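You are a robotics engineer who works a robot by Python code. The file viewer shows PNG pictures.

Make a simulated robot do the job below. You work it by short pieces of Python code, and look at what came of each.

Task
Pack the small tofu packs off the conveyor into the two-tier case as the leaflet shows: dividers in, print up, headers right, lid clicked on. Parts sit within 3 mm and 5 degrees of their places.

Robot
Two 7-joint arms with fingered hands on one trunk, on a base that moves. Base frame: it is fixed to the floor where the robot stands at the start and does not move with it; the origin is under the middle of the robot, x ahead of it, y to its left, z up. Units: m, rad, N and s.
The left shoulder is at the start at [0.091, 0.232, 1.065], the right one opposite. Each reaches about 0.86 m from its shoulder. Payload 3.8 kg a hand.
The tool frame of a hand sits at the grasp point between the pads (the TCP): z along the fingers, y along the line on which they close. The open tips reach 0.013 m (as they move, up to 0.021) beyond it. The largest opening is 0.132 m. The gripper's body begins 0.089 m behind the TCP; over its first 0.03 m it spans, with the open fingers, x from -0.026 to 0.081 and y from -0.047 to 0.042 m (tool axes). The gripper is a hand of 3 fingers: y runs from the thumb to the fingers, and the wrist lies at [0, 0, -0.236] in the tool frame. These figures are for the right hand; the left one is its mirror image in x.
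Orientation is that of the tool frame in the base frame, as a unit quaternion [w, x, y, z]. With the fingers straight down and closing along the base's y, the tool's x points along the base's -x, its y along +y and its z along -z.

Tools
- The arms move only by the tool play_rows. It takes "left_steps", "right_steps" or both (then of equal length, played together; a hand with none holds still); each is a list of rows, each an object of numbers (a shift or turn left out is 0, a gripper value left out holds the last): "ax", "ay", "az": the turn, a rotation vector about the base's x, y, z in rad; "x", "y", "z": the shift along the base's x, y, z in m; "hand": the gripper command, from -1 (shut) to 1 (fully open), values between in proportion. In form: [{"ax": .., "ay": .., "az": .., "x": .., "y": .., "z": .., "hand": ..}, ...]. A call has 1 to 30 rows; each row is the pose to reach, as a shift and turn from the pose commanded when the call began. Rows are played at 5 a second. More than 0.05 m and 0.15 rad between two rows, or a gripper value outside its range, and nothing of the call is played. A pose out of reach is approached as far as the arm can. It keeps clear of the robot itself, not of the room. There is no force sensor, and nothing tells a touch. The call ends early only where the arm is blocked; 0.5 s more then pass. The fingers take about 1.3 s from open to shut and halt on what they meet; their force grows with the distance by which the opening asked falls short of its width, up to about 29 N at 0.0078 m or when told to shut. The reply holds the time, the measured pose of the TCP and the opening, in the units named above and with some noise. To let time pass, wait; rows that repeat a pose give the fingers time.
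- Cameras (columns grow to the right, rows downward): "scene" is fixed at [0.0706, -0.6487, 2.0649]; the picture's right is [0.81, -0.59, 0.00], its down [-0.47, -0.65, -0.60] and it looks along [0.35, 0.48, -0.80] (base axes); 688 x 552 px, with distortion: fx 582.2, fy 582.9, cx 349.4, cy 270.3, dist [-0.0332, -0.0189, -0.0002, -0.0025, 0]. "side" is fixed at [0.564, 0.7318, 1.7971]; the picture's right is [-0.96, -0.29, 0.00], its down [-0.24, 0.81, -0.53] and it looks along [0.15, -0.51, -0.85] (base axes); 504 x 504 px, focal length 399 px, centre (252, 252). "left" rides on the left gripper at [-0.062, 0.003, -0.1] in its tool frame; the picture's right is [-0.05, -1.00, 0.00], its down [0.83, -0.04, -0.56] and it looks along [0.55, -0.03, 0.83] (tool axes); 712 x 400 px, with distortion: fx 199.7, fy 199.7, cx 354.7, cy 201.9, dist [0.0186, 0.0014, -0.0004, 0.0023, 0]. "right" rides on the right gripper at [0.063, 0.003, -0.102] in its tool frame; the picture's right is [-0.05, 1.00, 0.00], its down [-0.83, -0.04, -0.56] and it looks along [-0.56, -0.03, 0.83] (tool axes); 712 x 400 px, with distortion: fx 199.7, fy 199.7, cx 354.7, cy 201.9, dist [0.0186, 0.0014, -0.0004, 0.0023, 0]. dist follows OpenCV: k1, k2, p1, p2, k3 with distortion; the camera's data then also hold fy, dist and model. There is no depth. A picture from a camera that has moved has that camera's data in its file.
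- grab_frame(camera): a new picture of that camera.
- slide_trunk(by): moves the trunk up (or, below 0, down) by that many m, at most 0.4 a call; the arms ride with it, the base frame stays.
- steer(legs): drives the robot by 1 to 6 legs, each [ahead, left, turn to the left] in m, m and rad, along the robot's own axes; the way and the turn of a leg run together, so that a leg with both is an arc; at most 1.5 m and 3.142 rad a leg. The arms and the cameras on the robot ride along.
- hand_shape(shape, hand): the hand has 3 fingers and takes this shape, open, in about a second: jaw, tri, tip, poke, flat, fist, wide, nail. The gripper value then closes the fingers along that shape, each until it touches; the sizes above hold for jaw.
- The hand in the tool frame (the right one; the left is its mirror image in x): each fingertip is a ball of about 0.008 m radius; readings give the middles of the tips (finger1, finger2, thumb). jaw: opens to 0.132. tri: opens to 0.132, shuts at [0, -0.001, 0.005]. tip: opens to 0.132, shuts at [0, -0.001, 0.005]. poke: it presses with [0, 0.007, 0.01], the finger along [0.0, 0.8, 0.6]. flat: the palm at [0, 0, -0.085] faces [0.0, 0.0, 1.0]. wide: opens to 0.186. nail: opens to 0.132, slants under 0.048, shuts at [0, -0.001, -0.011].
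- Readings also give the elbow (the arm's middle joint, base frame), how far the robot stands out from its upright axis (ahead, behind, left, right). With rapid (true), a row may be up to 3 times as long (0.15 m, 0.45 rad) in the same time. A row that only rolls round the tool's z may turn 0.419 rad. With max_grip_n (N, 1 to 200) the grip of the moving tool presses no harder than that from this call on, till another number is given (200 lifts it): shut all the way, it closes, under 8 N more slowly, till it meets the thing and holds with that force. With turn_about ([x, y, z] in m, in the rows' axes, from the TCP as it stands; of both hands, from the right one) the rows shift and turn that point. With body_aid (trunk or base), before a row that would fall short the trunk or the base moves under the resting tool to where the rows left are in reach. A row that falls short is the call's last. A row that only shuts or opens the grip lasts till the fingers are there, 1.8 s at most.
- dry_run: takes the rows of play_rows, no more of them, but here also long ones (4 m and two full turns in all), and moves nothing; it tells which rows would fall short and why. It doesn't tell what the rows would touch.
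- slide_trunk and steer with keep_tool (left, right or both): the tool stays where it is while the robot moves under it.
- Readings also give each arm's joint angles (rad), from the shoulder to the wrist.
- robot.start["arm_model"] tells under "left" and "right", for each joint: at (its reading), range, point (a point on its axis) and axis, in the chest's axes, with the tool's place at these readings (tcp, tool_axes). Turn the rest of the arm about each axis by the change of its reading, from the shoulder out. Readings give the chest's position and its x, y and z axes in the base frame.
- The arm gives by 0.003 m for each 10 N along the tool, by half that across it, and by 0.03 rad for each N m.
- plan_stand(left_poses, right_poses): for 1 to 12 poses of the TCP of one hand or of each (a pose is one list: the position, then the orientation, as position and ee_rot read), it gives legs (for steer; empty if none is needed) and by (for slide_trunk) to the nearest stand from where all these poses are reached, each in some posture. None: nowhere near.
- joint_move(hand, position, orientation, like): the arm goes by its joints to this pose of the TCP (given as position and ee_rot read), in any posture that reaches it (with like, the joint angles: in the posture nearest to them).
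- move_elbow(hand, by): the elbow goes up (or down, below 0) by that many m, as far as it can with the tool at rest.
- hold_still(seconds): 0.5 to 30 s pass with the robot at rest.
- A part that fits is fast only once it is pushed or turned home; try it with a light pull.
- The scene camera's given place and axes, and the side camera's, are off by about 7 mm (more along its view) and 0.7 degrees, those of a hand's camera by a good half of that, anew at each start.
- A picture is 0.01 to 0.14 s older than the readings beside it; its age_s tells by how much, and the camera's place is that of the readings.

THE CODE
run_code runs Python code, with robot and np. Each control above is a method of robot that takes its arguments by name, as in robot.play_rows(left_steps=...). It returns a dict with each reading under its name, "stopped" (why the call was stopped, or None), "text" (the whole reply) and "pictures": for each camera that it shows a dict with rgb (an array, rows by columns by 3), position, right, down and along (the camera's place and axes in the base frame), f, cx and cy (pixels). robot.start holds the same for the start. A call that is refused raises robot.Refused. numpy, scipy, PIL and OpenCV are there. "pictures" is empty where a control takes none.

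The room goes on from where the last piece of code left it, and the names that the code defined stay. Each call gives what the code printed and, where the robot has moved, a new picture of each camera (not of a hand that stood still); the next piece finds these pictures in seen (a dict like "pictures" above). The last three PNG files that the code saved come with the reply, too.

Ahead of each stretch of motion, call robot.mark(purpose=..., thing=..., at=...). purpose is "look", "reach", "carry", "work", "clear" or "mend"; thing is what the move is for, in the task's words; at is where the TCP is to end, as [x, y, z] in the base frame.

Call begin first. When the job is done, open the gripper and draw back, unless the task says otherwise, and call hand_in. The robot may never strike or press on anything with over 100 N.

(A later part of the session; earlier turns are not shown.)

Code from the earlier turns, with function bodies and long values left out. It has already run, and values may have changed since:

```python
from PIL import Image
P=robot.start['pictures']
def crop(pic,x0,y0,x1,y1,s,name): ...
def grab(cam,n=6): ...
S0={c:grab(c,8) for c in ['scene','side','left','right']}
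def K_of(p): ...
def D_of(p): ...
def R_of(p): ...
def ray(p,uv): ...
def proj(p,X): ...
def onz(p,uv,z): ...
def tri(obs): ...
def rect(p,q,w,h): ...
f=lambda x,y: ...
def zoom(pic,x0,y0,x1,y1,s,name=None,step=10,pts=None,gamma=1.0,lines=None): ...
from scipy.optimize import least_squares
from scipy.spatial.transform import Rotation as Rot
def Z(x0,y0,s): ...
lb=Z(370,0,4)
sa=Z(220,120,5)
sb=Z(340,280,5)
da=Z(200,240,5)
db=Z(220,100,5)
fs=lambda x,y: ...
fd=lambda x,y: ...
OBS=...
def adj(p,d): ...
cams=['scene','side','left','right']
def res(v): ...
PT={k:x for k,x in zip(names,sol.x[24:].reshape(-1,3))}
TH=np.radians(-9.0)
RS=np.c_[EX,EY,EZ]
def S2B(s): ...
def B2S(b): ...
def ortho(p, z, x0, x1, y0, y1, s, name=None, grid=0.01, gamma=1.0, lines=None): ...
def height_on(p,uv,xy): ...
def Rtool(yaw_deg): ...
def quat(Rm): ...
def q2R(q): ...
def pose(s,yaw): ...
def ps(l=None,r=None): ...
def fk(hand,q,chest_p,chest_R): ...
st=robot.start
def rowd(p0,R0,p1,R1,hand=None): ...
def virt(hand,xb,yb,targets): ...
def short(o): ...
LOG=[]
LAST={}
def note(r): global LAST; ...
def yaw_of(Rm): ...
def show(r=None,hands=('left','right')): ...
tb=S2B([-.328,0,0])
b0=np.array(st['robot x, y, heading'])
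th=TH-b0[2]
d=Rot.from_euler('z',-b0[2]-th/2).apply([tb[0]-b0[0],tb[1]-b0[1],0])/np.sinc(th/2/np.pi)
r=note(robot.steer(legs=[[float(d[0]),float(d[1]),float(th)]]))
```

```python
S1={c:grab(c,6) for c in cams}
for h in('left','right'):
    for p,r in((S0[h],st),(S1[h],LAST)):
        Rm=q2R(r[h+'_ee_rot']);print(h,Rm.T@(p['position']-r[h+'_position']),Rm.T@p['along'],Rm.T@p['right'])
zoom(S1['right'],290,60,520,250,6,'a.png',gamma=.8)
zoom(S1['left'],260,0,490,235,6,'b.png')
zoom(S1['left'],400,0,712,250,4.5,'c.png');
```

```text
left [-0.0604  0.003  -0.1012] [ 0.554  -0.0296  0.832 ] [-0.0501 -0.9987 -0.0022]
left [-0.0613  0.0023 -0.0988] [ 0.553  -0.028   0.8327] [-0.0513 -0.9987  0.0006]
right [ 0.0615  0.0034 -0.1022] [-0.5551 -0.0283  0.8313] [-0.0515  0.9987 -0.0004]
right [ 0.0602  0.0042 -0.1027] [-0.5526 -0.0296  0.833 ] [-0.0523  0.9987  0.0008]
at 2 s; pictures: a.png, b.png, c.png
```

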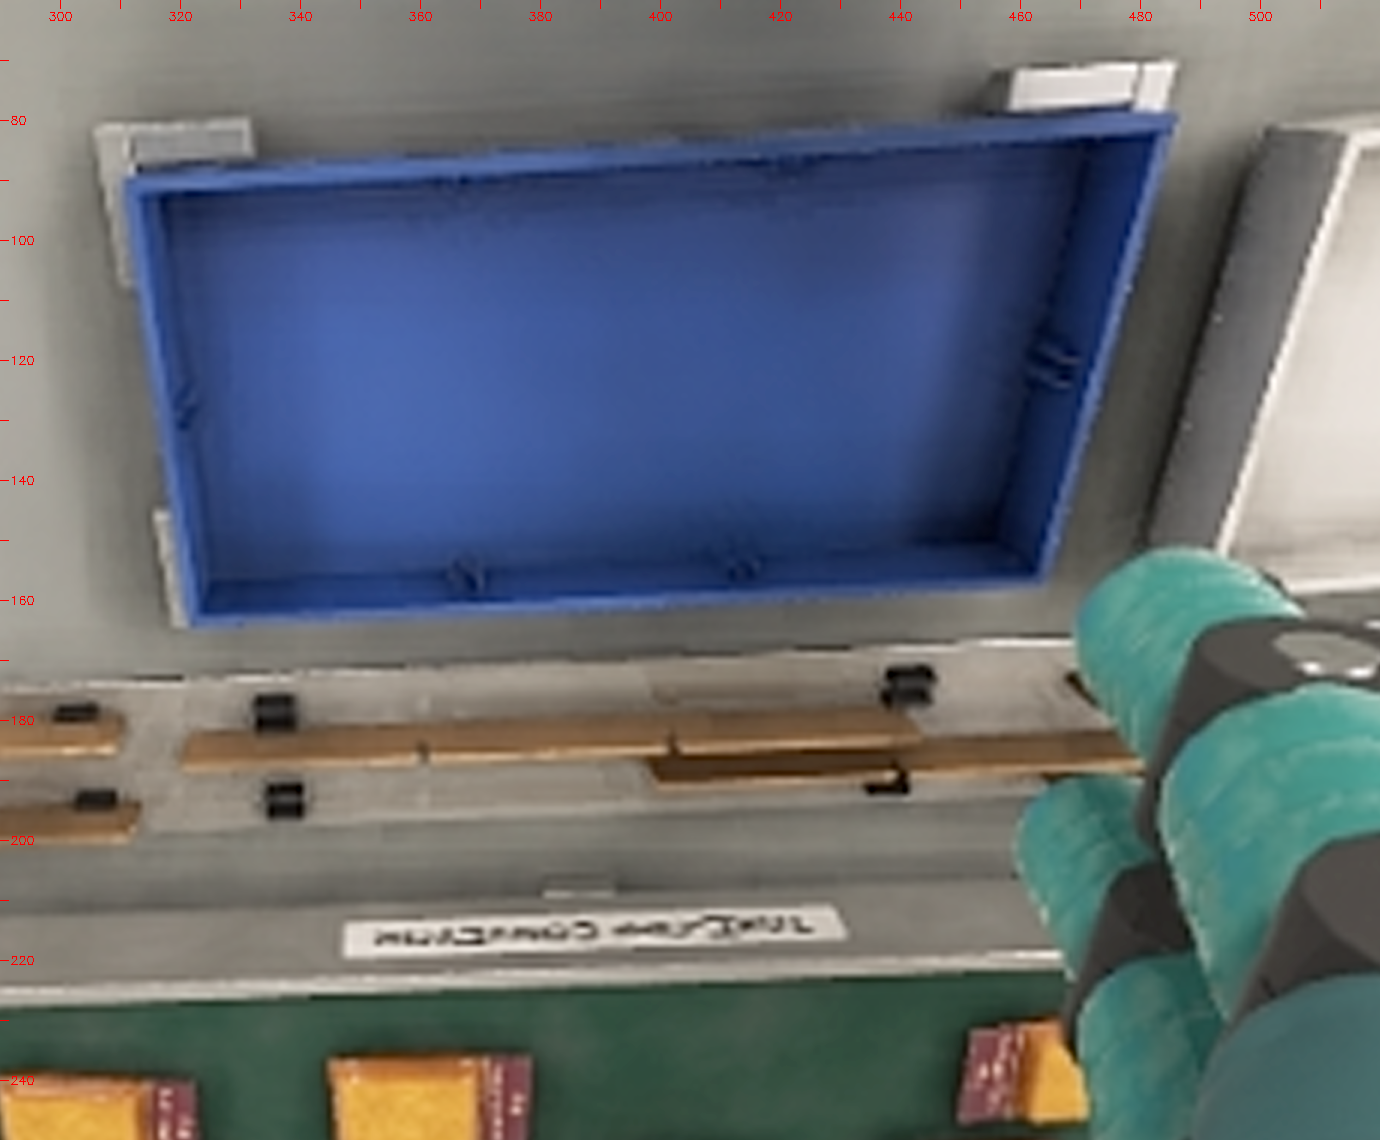

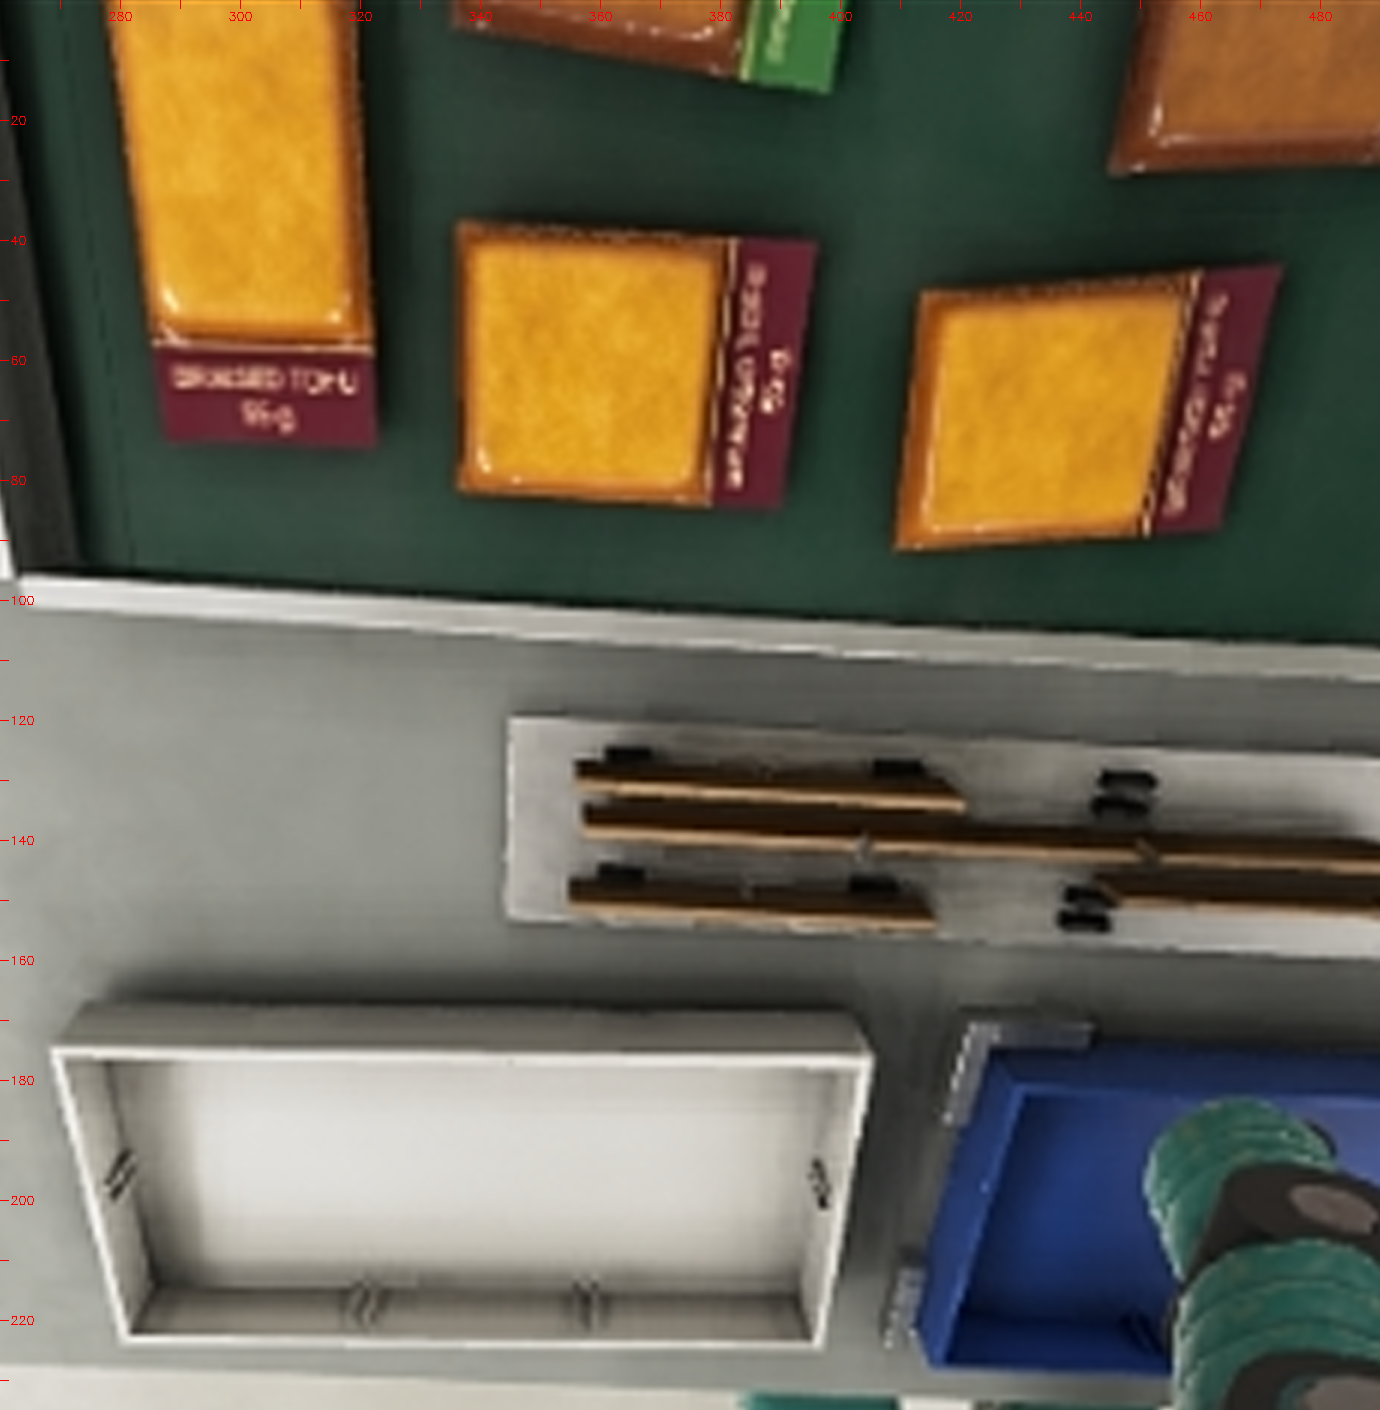

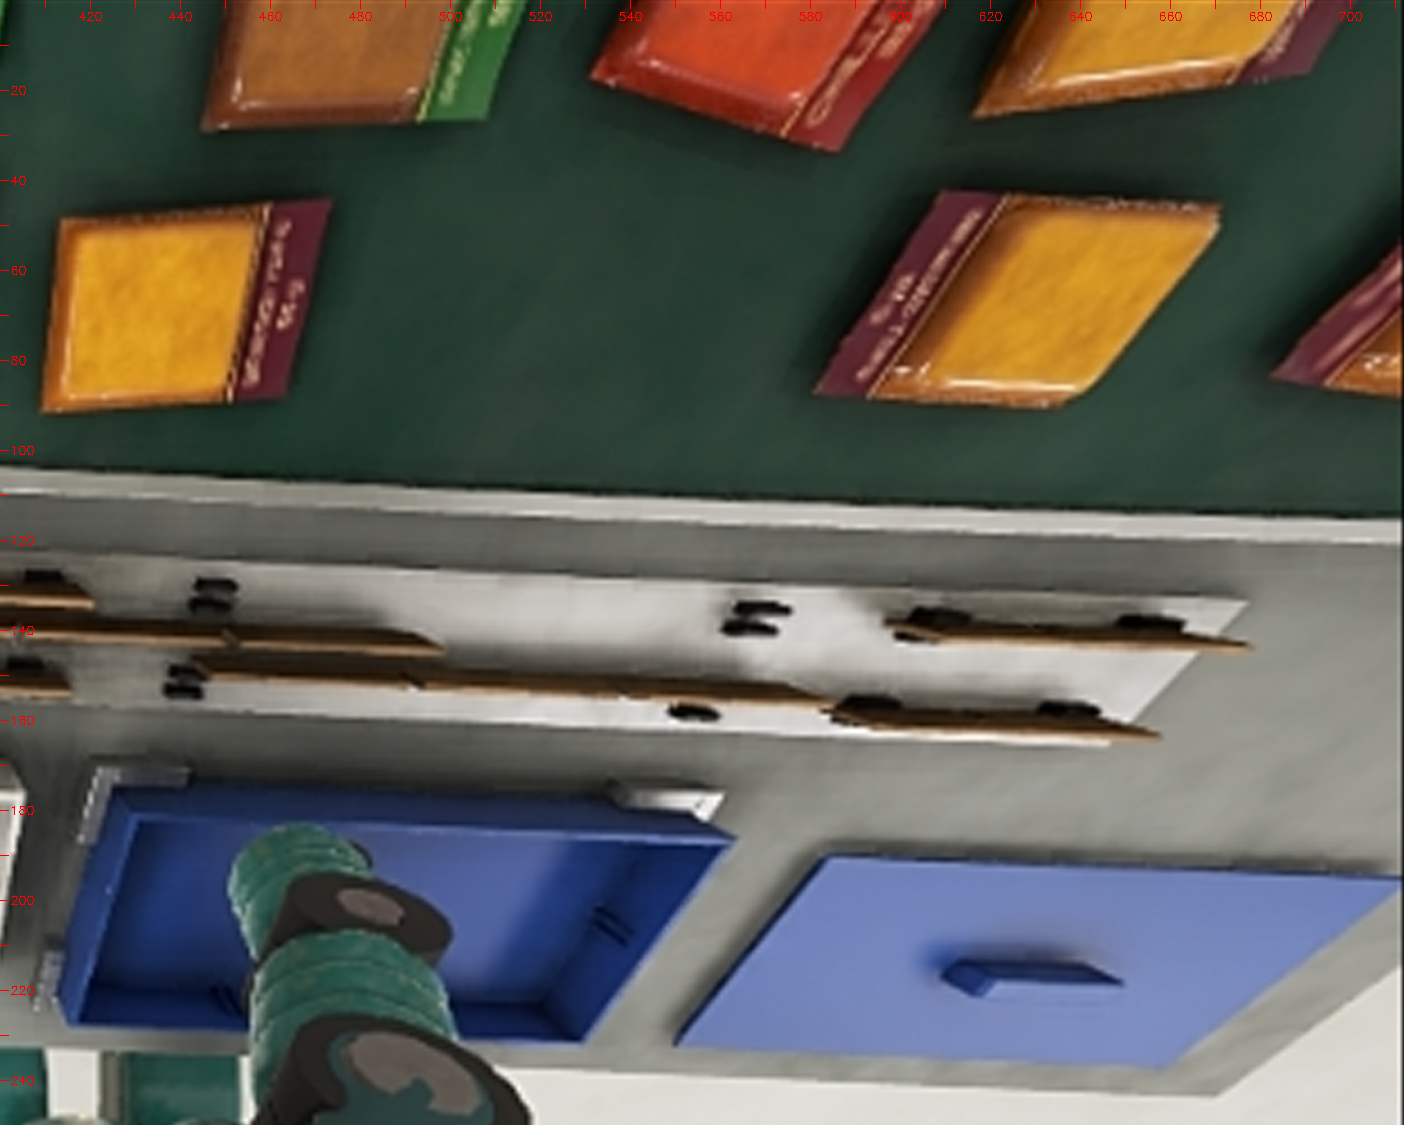

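```python
for h in('left','right'):
    print(h,S0[h]['position'],S1[h]['position'],S0[h]['along'],S1[h]['along'],S0[h]['right'],S1[h]['right'],S0[h]['down'],S1[h]['down'])
VIEWS={'scene':('scene',S0['scene']),'side':('side',S0['side']),'left':('left',S0['left']),'right':('right',S0['right']),'l1':('left',S1['left']),'r1':('right',S1['right'])}
za=Z(290,60,6);zb=Z(260,0,6);zc=Z(400,0,4.5)
def add(k,v,uv): OBS.setdefault(k,{})[v]=uv
add('B_NR','r1',za(126,180));add('B_NL','r1',za(1176,114));add('B_FL','r1',za(1044,584));add('B_FR','r1',za(190,631))
add('B_NL','left',lb(77,519));add('B_NL','l1',zb(929,1367));add('B_FR','l1',zc(739,837));add('B_NR','l1',zc(583,1043))
add('W_FL','l1',zb(51,1044));add('W_FR','l1',zb(875,1053));add('W_NR','l1',zb(822,1349));add('W_NL','l1',zb(124,1345))
add('W_NR','r1',za(1352,133))
add('L_FL','l1',zc(826,855));add('L_NL','l1',zc(675,1044));add('L_NR','l1',zc(1165,1068))
add('R_NL','l1',zb(506,918));add('R_FL','l1',zb(509,716));add('R_FL','side',da(76,455));add('R_FR','l1',zc(1249,600));add('R_FR','scene',sb(573,407))
add('c1_R','l1',zc(1162,735))
del OBS['dA_R']['right'],OBS['c1_L']['right'],OBS['c1_R']['right']
add('dA_R','r1',za(181,768));add('dA_L','r1',za(923,740));add('dA_L','l1',zb(1118,899));add('dA_L','scene',sa(670,571));add('dA_L','side',db(219,850))
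add('c1_L','r1',za(117,750))
def adjc(p,d):
    Rc=R_of(p);q=dict(p);q['position']=p['position']+Rc.T@d[:3]
    Rn=Rot.from_rotvec(d[3:]).as_matrix()@Rc
    q['right'],q['down'],q['along']=Rn;return q
FLAT=[['W_FR','W_NR','W_NL','W_FL'],['B_FL','B_FR','B_NR','B_NL'],['L_FL','L_NL','L_NR','L_FR'],['T_NR','T_NL'],['R_NL','R_NR','R_FL','R_FR'],['C_NR','C_FR']]
def bundle(vs=(.0003,.001),extra=None,verbose=True):
    global MC,PT,CV
    names=[k for k in OBS if len(OBS[k])>1];vn=list(VIEWS);nv=len(vn)
    X0=np.array([PT[k] if k in PT else tri([(VIEWS[c][1],uv) for c,uv in OBS[k].items()])[0] for k in names])
    byv={v:([i for i,k in enumerate(names) if v in OBS[k]],np.array([OBS[k][v] for k in names if v in OBS[k]])) for v in vn}
    def cam(v,x):
        c,p=VIEWS[v];i=cams.index(c);j=vn.index(v)
        return adjc(p,x[6*i:6*i+6]+x[24+6*j:30+6*j])
    def res(x):
        X=x[24+6*nv:].reshape(-1,3);r=[]
        for v in vn:
            I,uv=byv[v]
            if len(I): r.append(((proj(cam(v,x),X[I])-uv)/.35).ravel())
        for i,c in enumerate(cams):
            s=1 if i<2 else .55
            r.append(x[6*i:6*i+3]/(.005*s));r.append(x[6*i+3:6*i+6]/(.008*s))
        d=x[24:24+6*nv].reshape(-1,6);r.append((d[:,:3]/vs[0]).ravel());r.append((d[:,3:]/vs[1]).ravel())
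        I=dict(zip(names,X))
        for g in FLAT:
            z=np.array([I[k][2] for k in g if k in I]);r.append((z-z.mean())/.0002)
        if extra: r.append(extra(I,x))
        return np.concatenate(r)
    sol=least_squares(res,np.r_[np.zeros(24+6*nv),X0.ravel()],loss='soft_l1',x_scale=.001)
    x=sol.x;MC={c:x[6*i:6*i+6] for i,c in enumerate(cams)};CV={v:cam(v,x) for v in vn}
    PT.update(zip(names,x[24+6*nv:].reshape(-1,3)))
    if verbose:
        print('cost',sol.cost,len(sol.fun));print(x[:24].reshape(4,6));print(x[24:24+6*nv].reshape(-1,6))
        for k in names: print(k,B2S(PT[k]),' '.join('%s %.1f,%.1f'%(c,*(proj(CV[c],PT[k])[0]-uv)) for c,uv in OBS[k].items()))
bundle()
```

```text
left [0.5819 0.3164 1.216 ] [0.8408 0.366  1.2148] [-0.5539 -0.0307 -0.832 ] [-0.5524  0.0568 -0.8316] [ 0.0521 -0.9986  0.0022] [-0.1046 -0.9945  0.0015] [-0.831  -0.0421  0.5548] [-0.827   0.0879  0.5554]
right [ 0.233  -0.0708  1.2348] [0.4349 0.0402 1.2345] [ 0.5551 -0.0283 -0.8313] [ 0.5429 -0.1153 -0.8319] [0.0515 0.9987 0.0004] [ 0.207   0.9784 -0.0005] [ 0.8301 -0.043   0.5559] [ 0.8139 -0.172   0.5549]
cost 51.98476979642228 270
[[-0.0011  0.0017 -0.0048  0.0004  0.0053 -0.0035]
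 [ 0.0041 -0.0015 -0.0009  0.001  -0.0002 -0.0033]
 [-0.0004 -0.0007 -0.0111  0.003  -0.0011 -0.0022]
 [-0.0005 -0.0023  0.0043 -0.005  -0.0031 -0.0003]]
[[-0.      0.     -0.      0.      0.0001 -0.    ]
 [ 0.     -0.     -0.      0.     -0.     -0.    ]
 [ 0.     -0.0003  0.0001 -0.0005 -0.0002  0.0006]
 [ 0.      0.     -0.0001 -0.0001 -0.0005 -0.0002]
 [-0.      0.0002 -0.0001  0.0007  0.0002 -0.0008]
 [-0.     -0.      0.0001 -0.      0.0004  0.0002]]
W_FR [0.0774 0.1984 0.8409] left 0.1,-0.1 scene 0.3,0.2 side -0.0,-0.0 l1 -0.3,0.8
W_NR [-0.058   0.1936  0.8409] left -0.1,-0.0 side -0.2,0.0 l1 0.0,0.2 r1 -0.1,-0.0
W_NL [-0.0678  0.4846  0.8409] left 0.1,-0.0 right 0.0,0.1 scene -0.2,0.0 side 0.3,-0.1 l1 -0.3,-0.3
W_FL [0.0681 0.4888 0.8409] right -0.1,-0.4 side -0.1,-0.4 l1 -0.4,0.2
B_FL [0.0685 0.1449 0.8401] left 0.2,0.1 scene 0.2,-0.4 side 0.2,0.4 r1 0.1,0.1
B_FR [ 0.0684 -0.1448  0.8401] left 0.2,-0.2 right -0.1,-0.2 scene 0.2,0.2 side -0.0,0.0 r1 0.2,-0.6 l1 -0.3,0.1
B_NR [-0.066  -0.1446  0.8401] left 0.1,-0.2 right 0.2,-0.2 r1 -0.1,0.2 l1 -0.0,0.5
L_FL [ 0.0422 -0.2391  0.8053] left -0.1,-0.0 right 0.4,-0.2 l1 0.5,0.0
L_NL [-0.0923 -0.2398  0.8052] left 0.1,0.3 right -0.0,0.5 l1 -0.2,0.1
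L_NR [-0.0934 -0.5301  0.8053] left 0.1,-0.3 right -0.2,0.0 scene -0.2,0.0 side 0.4,0.6 l1 -0.1,-0.4
L_FR [ 0.0413 -0.5293  0.8053] scene 0.1,0.0 side 0.0,0.2
R_NL [0.1081 0.3302 0.801 ] scene 0.1,-0.0 side 0.2,0.8 l1 0.2,-0.2
R_NR [ 0.1054 -0.3302  0.801 ] scene -0.3,0.1 side -0.3,0.6 left -0.0,-0.1 right -0.5,0.1
C_NR [ 0.2118 -0.4611  0.8615] scene -0.0,-0.0 side -0.1,-0.2 right 0.0,-0.2
C_FR [ 0.4001 -0.4628  0.8615] scene -0.0,0.2 side 0.1,-0.0 right 0.2,0.4
T_NR [-0.1237 -0.5985  0.7969] left 0.1,-0.1 side 0.3,0.2
T_NL [-0.1199  0.6016  0.7969] right 0.1,0.4 left 0.1,-0.8 side 0.2,0.1 scene -0.4,0.7
P1 [0.6092 0.2091 1.1256] scene 0.2,-0.3 side 0.2,0.2
P2 [ 0.6095 -0.21    1.1249] scene -0.0,0.1 side -0.1,-0.1
P3 [0.6097 0.2291 1.1254] scene -0.2,0.2 side -0.2,-0.2
P4 [0.5156 0.2449 0.9597] scene 0.2,-0.2 side 0.2,0.1
P5 [0.4656 0.2443 0.8712] scene -0.1,0.0 side -0.0,-0.0
dA_R [ 0.1313 -0.1592  0.8261] left -0.1,0.1 scene 0.7,-0.1 side -0.1,-1.2 r1 0.2,-0.1
c1_L [ 0.1221 -0.1832  0.8273] left -0.2,0.1 scene 0.0,-0.2 side -0.4,-0.8 r1 -0.2,0.2
c1_R [ 0.1211 -0.3075  0.8284] left -0.1,-0.1 scene 0.2,-0.1 side 0.1,-0.5 l1 0.0,0.2
B_NL [-0.0652  0.1456  0.8401] r1 -0.0,0.2 left -0.6,0.4 l1 0.6,-0.1
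R_FL [0.1766 0.3312 0.801 ] l1 -0.0,0.1 side -0.2,-0.1
R_FR [ 0.174  -0.3301  0.801 ] l1 0.2,-0.0 scene -0.6,-0.1
dA_L [0.133  0.1224 0.8256] r1 -0.1,-0.5 l1 0.2,-0.1 scene -0.3,-0.3 side -0.3,-0.1
at 2 s; pictures: none, as the robot has not moved
```

```python
# nominal mount in the tool frame, from the readings so far
def mount_samples(h,pairs):
    ps=[];Rs=[]
    for p,r in pairs:
        Rm=q2R(r[h+'_ee_rot']);ps.append(Rm.T@(p['position']-r[h+'_position']));Rs.append(R_of(p)@Rm)
    return np.mean(ps,0),Rot.from_matrix(np.array(Rs)).mean().as_matrix()
MS={h:[(P[h],st),(S1[h],LAST)] for h in('left','right')}
NOM={}
for h in('left','right'):
    pm,Rm=mount_samples(h,MS[h]);pm=np.array([-.062,.003,-.1]) if h=='left' else np.array([.063,.003,-.102])
    NOM[h]=dict(S1[h],position=pm,right=Rm[0],down=Rm[1],along=Rm[2])
def ball_outline(cam,c,r,n=60):
    c=np.array(c,float);d=c-cam['position'];L=np.linalg.norm(d);d/=L
    a=np.cross(d,[0,0,1.]) if abs(d[2])<.99 else np.cross(d,[1.,0,0]);a/=np.linalg.norm(a);b=np.cross(d,a)
    t=np.linspace(0,2*np.pi,n)[:,None];rr=r*np.sqrt(1-(r/L)**2)
    return proj(cam,c-d*r*r/L+rr*(np.cos(t)*a+np.sin(t)*b))
out=[]
for h in('left','right'):
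    cam=adjc(NOM[h],MC[h]);row=[]
    for tip in LAST[h+'_fingertips']:
        u,v=proj(cam,tip)[0]
        row.append(zoom(S0[h],u-35,v-35,u+35,v+35,6.5,lines=[ball_outline(cam,tip,.008)],pts=[(u,v),proj(NOM[h],tip)[0]]))
        print(h,tip,u,v,proj(NOM[h],tip)[0])
    hh=min(a.shape[0] for a in row);out.append(np.hstack([a[:hh] for a in row]))
w=min(a.shape[1] for a in out);Image.fromarray(np.vstack([a[:,:w] for a in out])).save('a.png')
```

```text
left [-0.0125, 0.0745, 0.0048] 234.95806988145415 170.25601172537034 [222.8326 166.313 ]
left [0.0115, 0.0741, 0.0053] 245.9663412691458 202.15863966147103 [236.0652 201.5099]
left [-0.0003, -0.0746, 0.004] 466.75156207084933 197.34865971107808 [476.7044 196.7678]
right [0.0115, 0.0743, 0.004] 490.06832242078644 172.17278769034525 [485.0968 168.2792]
right [-0.0118, 0.0735, 0.0047] 475.7074350919477 206.4453049613537 [471.6794 201.7883]
right [-0.0003, -0.0738, 0.0041] 233.45263491551964 201.8241531177325 [237.6887 197.1985]
at 2 s; pictures: a.png
```

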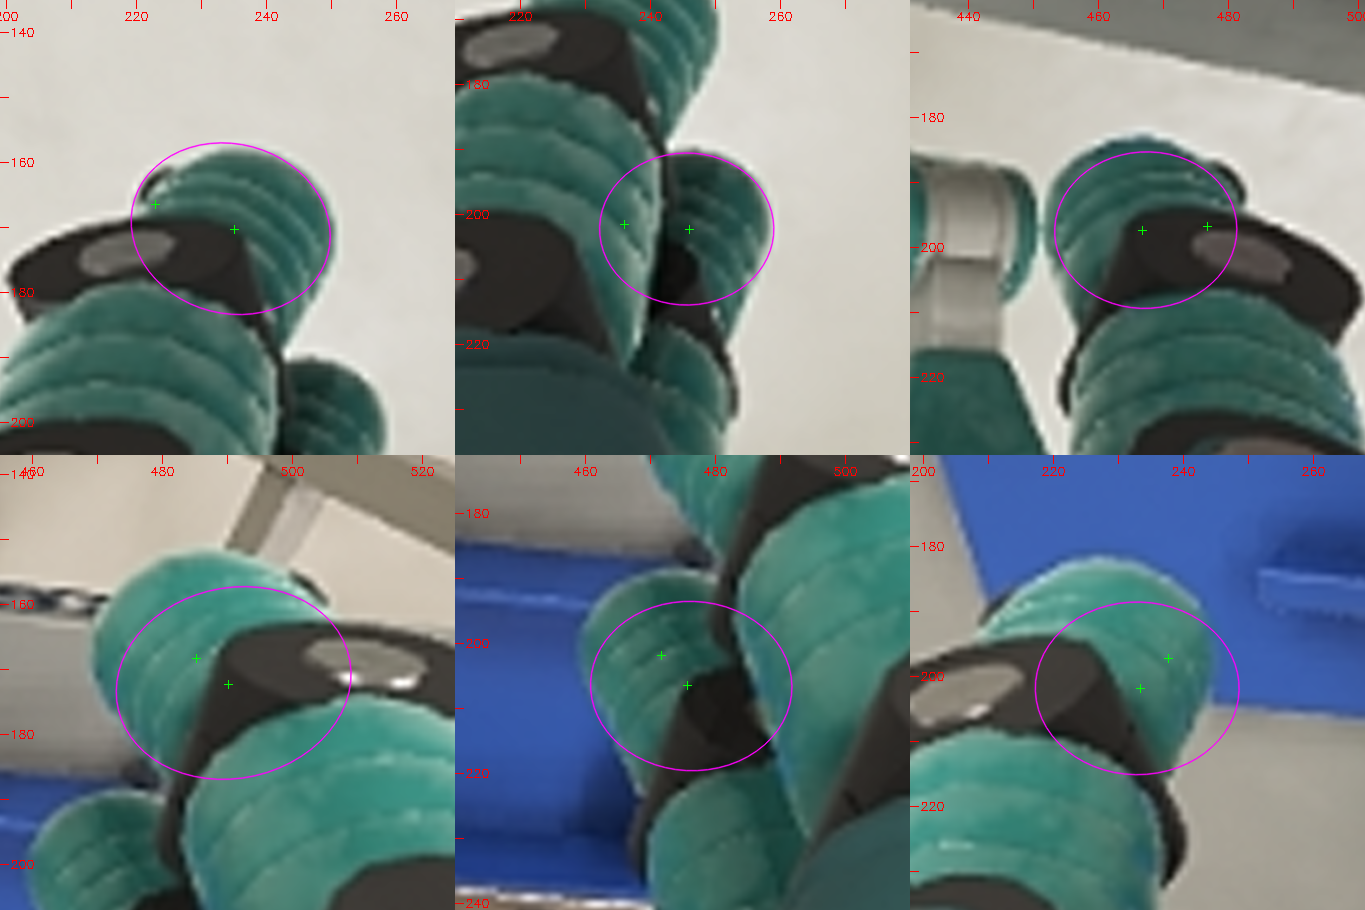

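```python
TIPS0={h:np.array(LAST[h+'_fingertips']) for h in('left','right')}
SIL={'left':[(0,Z(199,135,6.5),[(235,150),(280,156),(312,182),(332,225),(200,160)]),(1,Z(210,167,6.5),[(245,149),(285,163),(310,195),(315,225)]),(2,Z(431,162,6.5),[(235,135),(190,146),(152,180),(135,228),(285,150)])],
'right':[(0,Z(455,137,6.5),[(220,94),(160,108),(112,148),(92,205),(275,107)]),(1,Z(440,171,6.5),[(225,113),(170,123),(135,153),(123,195)]),(2,Z(198,166,6.5),[(190,100),(250,116),(288,152),(305,205),(130,117)])]}
def sil_d(h,d):
    cam=adjc(NOM[h],d);out=[]
    for i,zf,pts in SIL[h]:
        dr=ray(cam,[zf(*p) for p in pts]);c=TIPS0[h][i]-cam['position']
        out+=list(np.linalg.norm(np.cross(dr,c),axis=1))
    return np.array(out)
def extra(I,x):
    a=np.r_[sil_d('left',x[12:18]),sil_d('right',x[18:24])]
    return np.r_[(a-a.mean())/.0008,(a.mean()-.008)/.0005]
bundle(vs=(.0006,.0012),extra=extra)
print(sil_d('left',MC['left'])*1000);print(sil_d('right',MC['right'])*1000)
```

```text
cost 57.6891332785001 299
[[-0.0016  0.0001 -0.0004 -0.0003  0.0043 -0.0024]
 [ 0.0041 -0.0026  0.001   0.0006  0.0009 -0.0036]
 [-0.      0.0001 -0.0121  0.0007 -0.0016 -0.0027]
 [ 0.0016  0.001   0.0049 -0.0056 -0.0021  0.0007]]
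[[-0.      0.     -0.     -0.      0.0001 -0.0001]
 [ 0.     -0.      0.      0.      0.     -0.0001]
 [ 0.     -0.0014 -0.     -0.0004 -0.0004  0.0009]
 [ 0.      0.0001 -0.0002  0.0001 -0.0004 -0.0006]
 [-0.0001  0.0006 -0.0003  0.0003  0.0003 -0.0004]
 [-0.0002 -0.0004  0.0002 -0.0005  0.0005  0.0003]]
W_FR [0.0789 0.1983 0.8432] left 0.0,-0.1 scene 0.3,0.2 side -0.0,0.0 l1 -0.2,0.6
W_NR [-0.0558  0.1935  0.8432] left -0.1,-0.0 side -0.2,0.0 l1 0.1,0.1 r1 -0.1,-0.1
W_NL [-0.0659  0.4834  0.8432] left -0.0,0.1 right 0.0,0.2 scene -0.1,0.1 side 0.3,-0.2 l1 -0.3,-0.3
W_FL [0.0696 0.4877 0.8432] right -0.0,-0.3 side -0.1,-0.4 l1 -0.3,0.2
B_FL [0.0701 0.145  0.8426] left 0.3,0.1 scene 0.2,-0.4 side 0.2,0.4 r1 0.1,0.1
B_FR [ 0.0701 -0.1434  0.8427] left 0.2,-0.2 right -0.2,-0.2 scene 0.2,0.2 side -0.0,0.1 r1 0.2,-0.7 l1 -0.4,0.0
B_NR [-0.0638 -0.143   0.8427] left 0.1,-0.2 right 0.2,-0.2 r1 -0.1,0.1 l1 -0.0,0.5
L_FL [ 0.044  -0.2375  0.8078] left -0.1,-0.0 right 0.3,-0.2 l1 0.4,-0.0
L_NL [-0.0899 -0.2379  0.8078] left 0.1,0.3 right -0.1,0.6 l1 -0.2,0.1
L_NR [-0.0911 -0.5274  0.8079] left 0.2,-0.2 right -0.1,-0.0 scene -0.2,0.0 side 0.4,0.6 l1 -0.1,-0.4
L_FR [ 0.0432 -0.5266  0.8078] scene 0.1,0.0 side 0.0,0.2
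R_NL [0.1094 0.3297 0.8039] scene 0.1,-0.0 side 0.2,0.8 l1 0.2,-0.2
R_NR [ 0.1069 -0.3281  0.8039] scene -0.3,0.1 side -0.3,0.6 left 0.0,-0.0 right -0.6,0.1
C_NR [ 0.213  -0.4586  0.8642] scene -0.0,-0.1 side -0.1,-0.2 right -0.0,-0.2
C_FR [ 0.4007 -0.4602  0.8642] scene -0.0,0.2 side 0.1,0.0 right 0.2,0.4
T_NR [-0.1212 -0.596   0.799 ] left 0.1,-0.1 side 0.3,0.2
T_NL [-0.1178  0.6     0.799 ] right 0.1,0.4 left 0.1,-0.7 side 0.3,0.1 scene -0.4,0.8
P1 [0.6082 0.2093 1.1279] scene 0.2,-0.2 side 0.2,0.2
P2 [ 0.6088 -0.2083  1.1271] scene -0.1,0.1 side -0.1,-0.1
P3 [0.6088 0.2292 1.1277] scene -0.2,0.2 side -0.2,-0.2
P4 [0.5153 0.2449 0.9624] scene 0.2,-0.2 side 0.2,0.1
P5 [0.4655 0.2443 0.8742] scene -0.1,0.0 side -0.0,-0.0
dA_R [ 0.1327 -0.1578  0.8289] left -0.1,0.1 scene 0.7,-0.2 side -0.1,-1.2 r1 0.1,-0.1
c1_L [ 0.1236 -0.1817  0.8301] left -0.2,0.1 scene 0.0,-0.2 side -0.4,-0.8 r1 -0.3,0.1
c1_R [ 0.1226 -0.3056  0.8311] left -0.1,-0.1 scene 0.2,-0.1 side 0.1,-0.6 l1 -0.0,0.1
B_NL [-0.063   0.1457  0.8427] r1 0.0,0.2 left -0.6,0.3 l1 0.6,-0.1
R_FL [0.1777 0.3307 0.8039] l1 -0.0,0.1 side -0.2,-0.1
R_FR [ 0.1754 -0.3283  0.8039] l1 0.2,-0.0 scene -0.6,-0.0
dA_L [0.1343 0.1226 0.8283] r1 -0.1,-0.4 l1 0.2,-0.1 scene -0.3,-0.3 side -0.3,-0.1
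[7.089  7.8436 7.9318 8.1214 6.498  8.0532 8.119  7.8178 7.6289 9.2539 8.7402 8.0146 8.0052 9.2397]
[7.783  7.9908 8.1481 8.4418 7.5357 7.9326 8.0034 7.8752 7.6196 8.9629 8.416  7.9112 8.0095 9.1049]
at 2 s; pictures: none, as the robot has not moved
```

```python
from scipy.spatial.transform import Slerp
from scipy.ndimage import gaussian_filter1d
def RT(yaw,tilt=(0,0)):
    # tool orientation in the station frame: yaw (deg) then small turns about station x, y (deg)
    return Rot.from_rotvec(np.radians([tilt[0],tilt[1],0])).as_matrix()@Rot.from_euler('z',yaw,degrees=True).as_matrix()@np.diag([-1.,1,-1])
# commanded state in the station frame: x,y,z,yaw,tiltx,tilty,opening
CMD={'right':np.array([-.0322,-.0732,1.1322,0,0,0,.132]),'left':np.array([.1958,.3137,1.1155,0,0,0,.132])}
WMAX={'right':.132,'left':.132}
def W(p=None,yaw=None,w=None,tilt=None,v=.22): return dict(p=p,yaw=yaw,w=w,tilt=tilt,v=v)
def plan(hand,wps,start=None,smooth=.16):
    cur=(CMD[hand] if start is None else start).copy();K=[cur.copy()];T=[0.]
    for a in wps:
        n=cur.copy()
        if a['p'] is not None:n[:3]=a['p']
        if a['yaw'] is not None:n[3]=a['yaw']
        if a['tilt'] is not None:n[4:6]=a['tilt']
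        if a['w'] is not None:n[6]=a['w']
        dt=max(np.linalg.norm(n[:3]-cur[:3])/a['v'],np.radians(np.linalg.norm(n[3:6]-cur[3:6]))/.70,abs(n[6]-cur[6])/.11,.02)
        K.append(n);T.append(T[-1]+dt);cur=n
    K=np.array(K);T=np.array(T);pad=1.5*smooth
    n=int(np.ceil((T[-1]+2*pad)/.2));tt=np.linspace(-pad,T[-1]+pad,n*20+1)
    D=np.array([np.interp(tt,T,K[:,j]) for j in range(7)]).T
    if smooth>0:
        D=gaussian_filter1d(D,smooth/(tt[1]-tt[0]),axis=0,mode='nearest',truncate=1.5)
    D=D[20::20];D[-1]=K[-1];return D
def to_rows(hand,D,start=None):
    c=CMD[hand] if start is None else start
    p0=S2B(c[:3]);R0=RS@RT(c[3],c[4:6])
    return [rowd(p0,R0,S2B(d[:3]),RS@RT(d[3],d[4:6]),np.clip(2*d[6]/WMAX[hand]-1,-1,1)) for d in D]
def play(Ds,**kw):
    n=max(len(D) for D in Ds.values())
    Ds={h:np.vstack([D,np.repeat(D[-1:],n-len(D),0)]) for h,D in Ds.items()}
    for i in range(0,n,30):
        r=note(robot.play_rows(**{h+'_steps':to_rows(h,D[i:i+30]) for h,D in Ds.items()},**kw))
        for h,D in Ds.items(): CMD[h]=D[i:i+30][-1].copy()
        LOG[-1]['cmd']={h:CMD[h].copy() for h in CMD}
        ex=[l for l in r['text'].split('\n') if not any(l.startswith(k) for k in('t:','left_','right_','trunk travel','robot x','stands out','chest '))]
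        if ex or r['stopped']: print('!!',r['stopped'],ex)
        if r['stopped'] or any('short' in l for l in ex): raise RuntimeError('stopped')
    return r
def check(Ds):
    n=max(len(D) for D in Ds.values())
    Ds={h:np.vstack([D,np.repeat(D[-1:],n-len(D),0)]) for h,D in Ds.items()}
    I=np.unique(np.linspace(0,n-1,min(n,30)).round().astype(int))
    t=robot.dry_run(**{h+'_steps':to_rows(h,D[I]) for h,D in Ds.items()})['text']
    if 'short' in t: print(t);raise RuntimeError('out of reach')
def go(hand,*wps,smooth=.16,**kw):
    Ds={hand:plan(hand,wps,smooth=smooth)};check(Ds);return play(Ds,**kw)
def mark(purpose,thing,s): robot.mark(purpose=purpose,thing=thing,at=[float(a) for a in S2B(s)])
def stat(h):
    r=LAST;Rm=q2R(r[h+'_ee_rot']);c=CMD[h];e=Rot.from_matrix(RS.T@Rm@RT(c[3],c[4:6]).T).as_rotvec()
    print('t',r['t'],h,'cmd',c,'err mm',np.round((B2S(r[h+'_position'])-c[:3])*1000,1),'deg',np.round(np.degrees(e),2),'w',r[h+'_gripper_width'],'\n  tips',r[h+'_fingertips'],'q',r[h+'_joint angles'],'chest z',r['chest position'][2])
mark('reach','long divider',[.1335,-.0176,.825])
go('right',W([.1335,-.0176,.90],90,.022),W([.1335,-.0176,.862],v=.1))
stat('right')
```

```text
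!! None ["right joints allow a turn about the tool's z of: [4.712, -1.222]"]
t 6.0 right cmd [ 0.1335 -0.0176  0.862  90.      0.      0.      0.022 ] err mm [ 1.5 -0.1  0.1] deg [ 0.06  0.25 -0.08] w 0.0217 
  tips [[0.0115, 0.0191, 0.0055], [-0.0119, 0.0185, 0.0051], [-0.0003, -0.0198, 0.0035]] q [2.03, 0.782, -1.22, 1.815, 1.653, -1.642, -1.651] chest z 1.0469
at 6 s; pictures: scene, right, side
```

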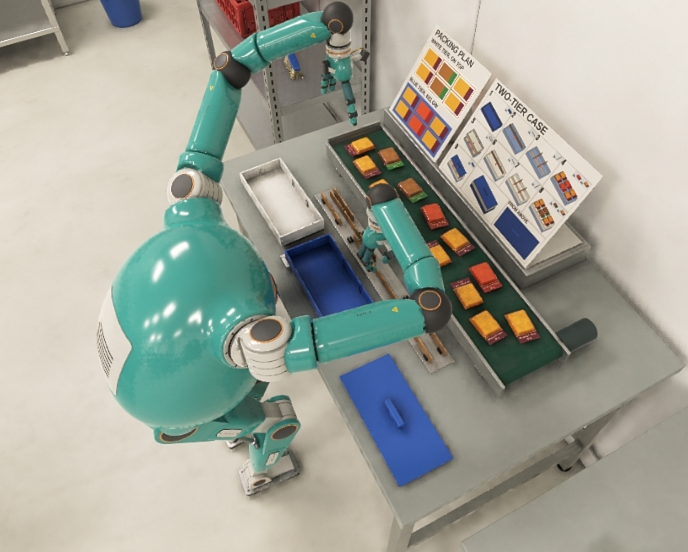

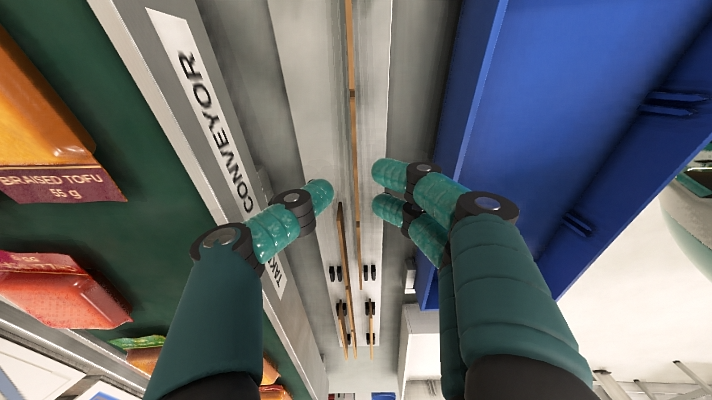

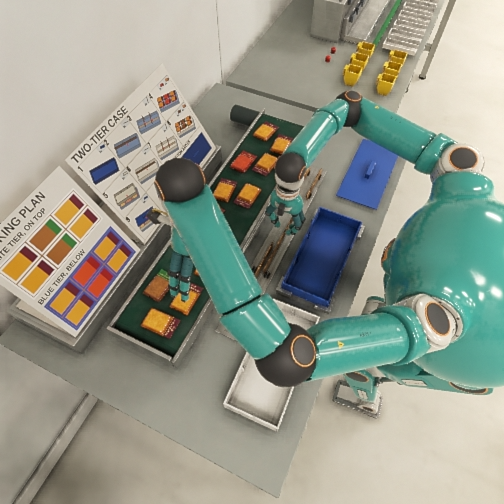

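```python
def toolpose(h):
    c=CMD[h];return S2B(c[:3]),RS@RT(c[3],c[4:6])
SN={}
def snap(h,name=None,n=4):
    p=grab(h,n);p['cmd']=CMD[h].copy();p['read']={k:v for k,v in LAST.items() if k!='pictures'};p['hand']=h
    # fuse the three estimates of the tool pose: command, reading, camera reading
    pc,Rc=toolpose(h);pr=np.array(LAST[h+'_position']);Rr=q2R(LAST[h+'_ee_rot'])
    Rk=R_of(p).T@R_of(NOM[h]);pk=p['position']-Rk@NOM[h]['position']
    p['est']=dict(cmd=(pc,Rc),read=(pr,Rr),cam=(pk,Rk))
    Rt=Rot.from_matrix(np.array([Rr,Rk])).mean().as_matrix();pt=(pr+pk)/2
    p['tool']=(pt,Rt)
    p['position']=pt+Rt@NOM[h]['position'];p['right'],p['down'],p['along']=R_of(NOM[h])@Rt.T
    if name: SN[name]=p
    print('snap',name,'read',np.round(RS.T@(pr-pc)*1000,1),np.round(np.degrees(RS.T@Rot.from_matrix(Rr@Rc.T).as_rotvec()),2),'cam',np.round(RS.T@(pk-pc)*1000,1),np.round(np.degrees(RS.T@Rot.from_matrix(Rk@Rc.T).as_rotvec()),2))
    return p
def cal(p): return adjc(p,MC[p['hand']])
p=snap('right','r2');c=cal(p)
def line3(c,a,b,n=12): return proj(c,S2B(np.linspace(a,b,n)))
L=[line3(c,[.1327,-.1578,.8289],[.1343,.1226,.8283])]
for tip in LAST['right_fingertips']: L.append(ball_outline(adjc(NOM['right'],MC['right']),tip,.008))
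zoom(p,270,0,450,380,4,'a.png',lines=L[1:],pts=L[0])
zoom(p,0,0,200,360,4,'b.png')
zoom(p,500,40,712,280,5.5,'c.png',gamma=.6);
```

```text
snap r2 read [ 1.5 -0.1  0.1] [ 0.06  0.25 -0.08] cam [2.2 0.3 0.8] [-0.03  0.18 -0.22]
at 6 s; pictures: a.png, b.png, c.png
```

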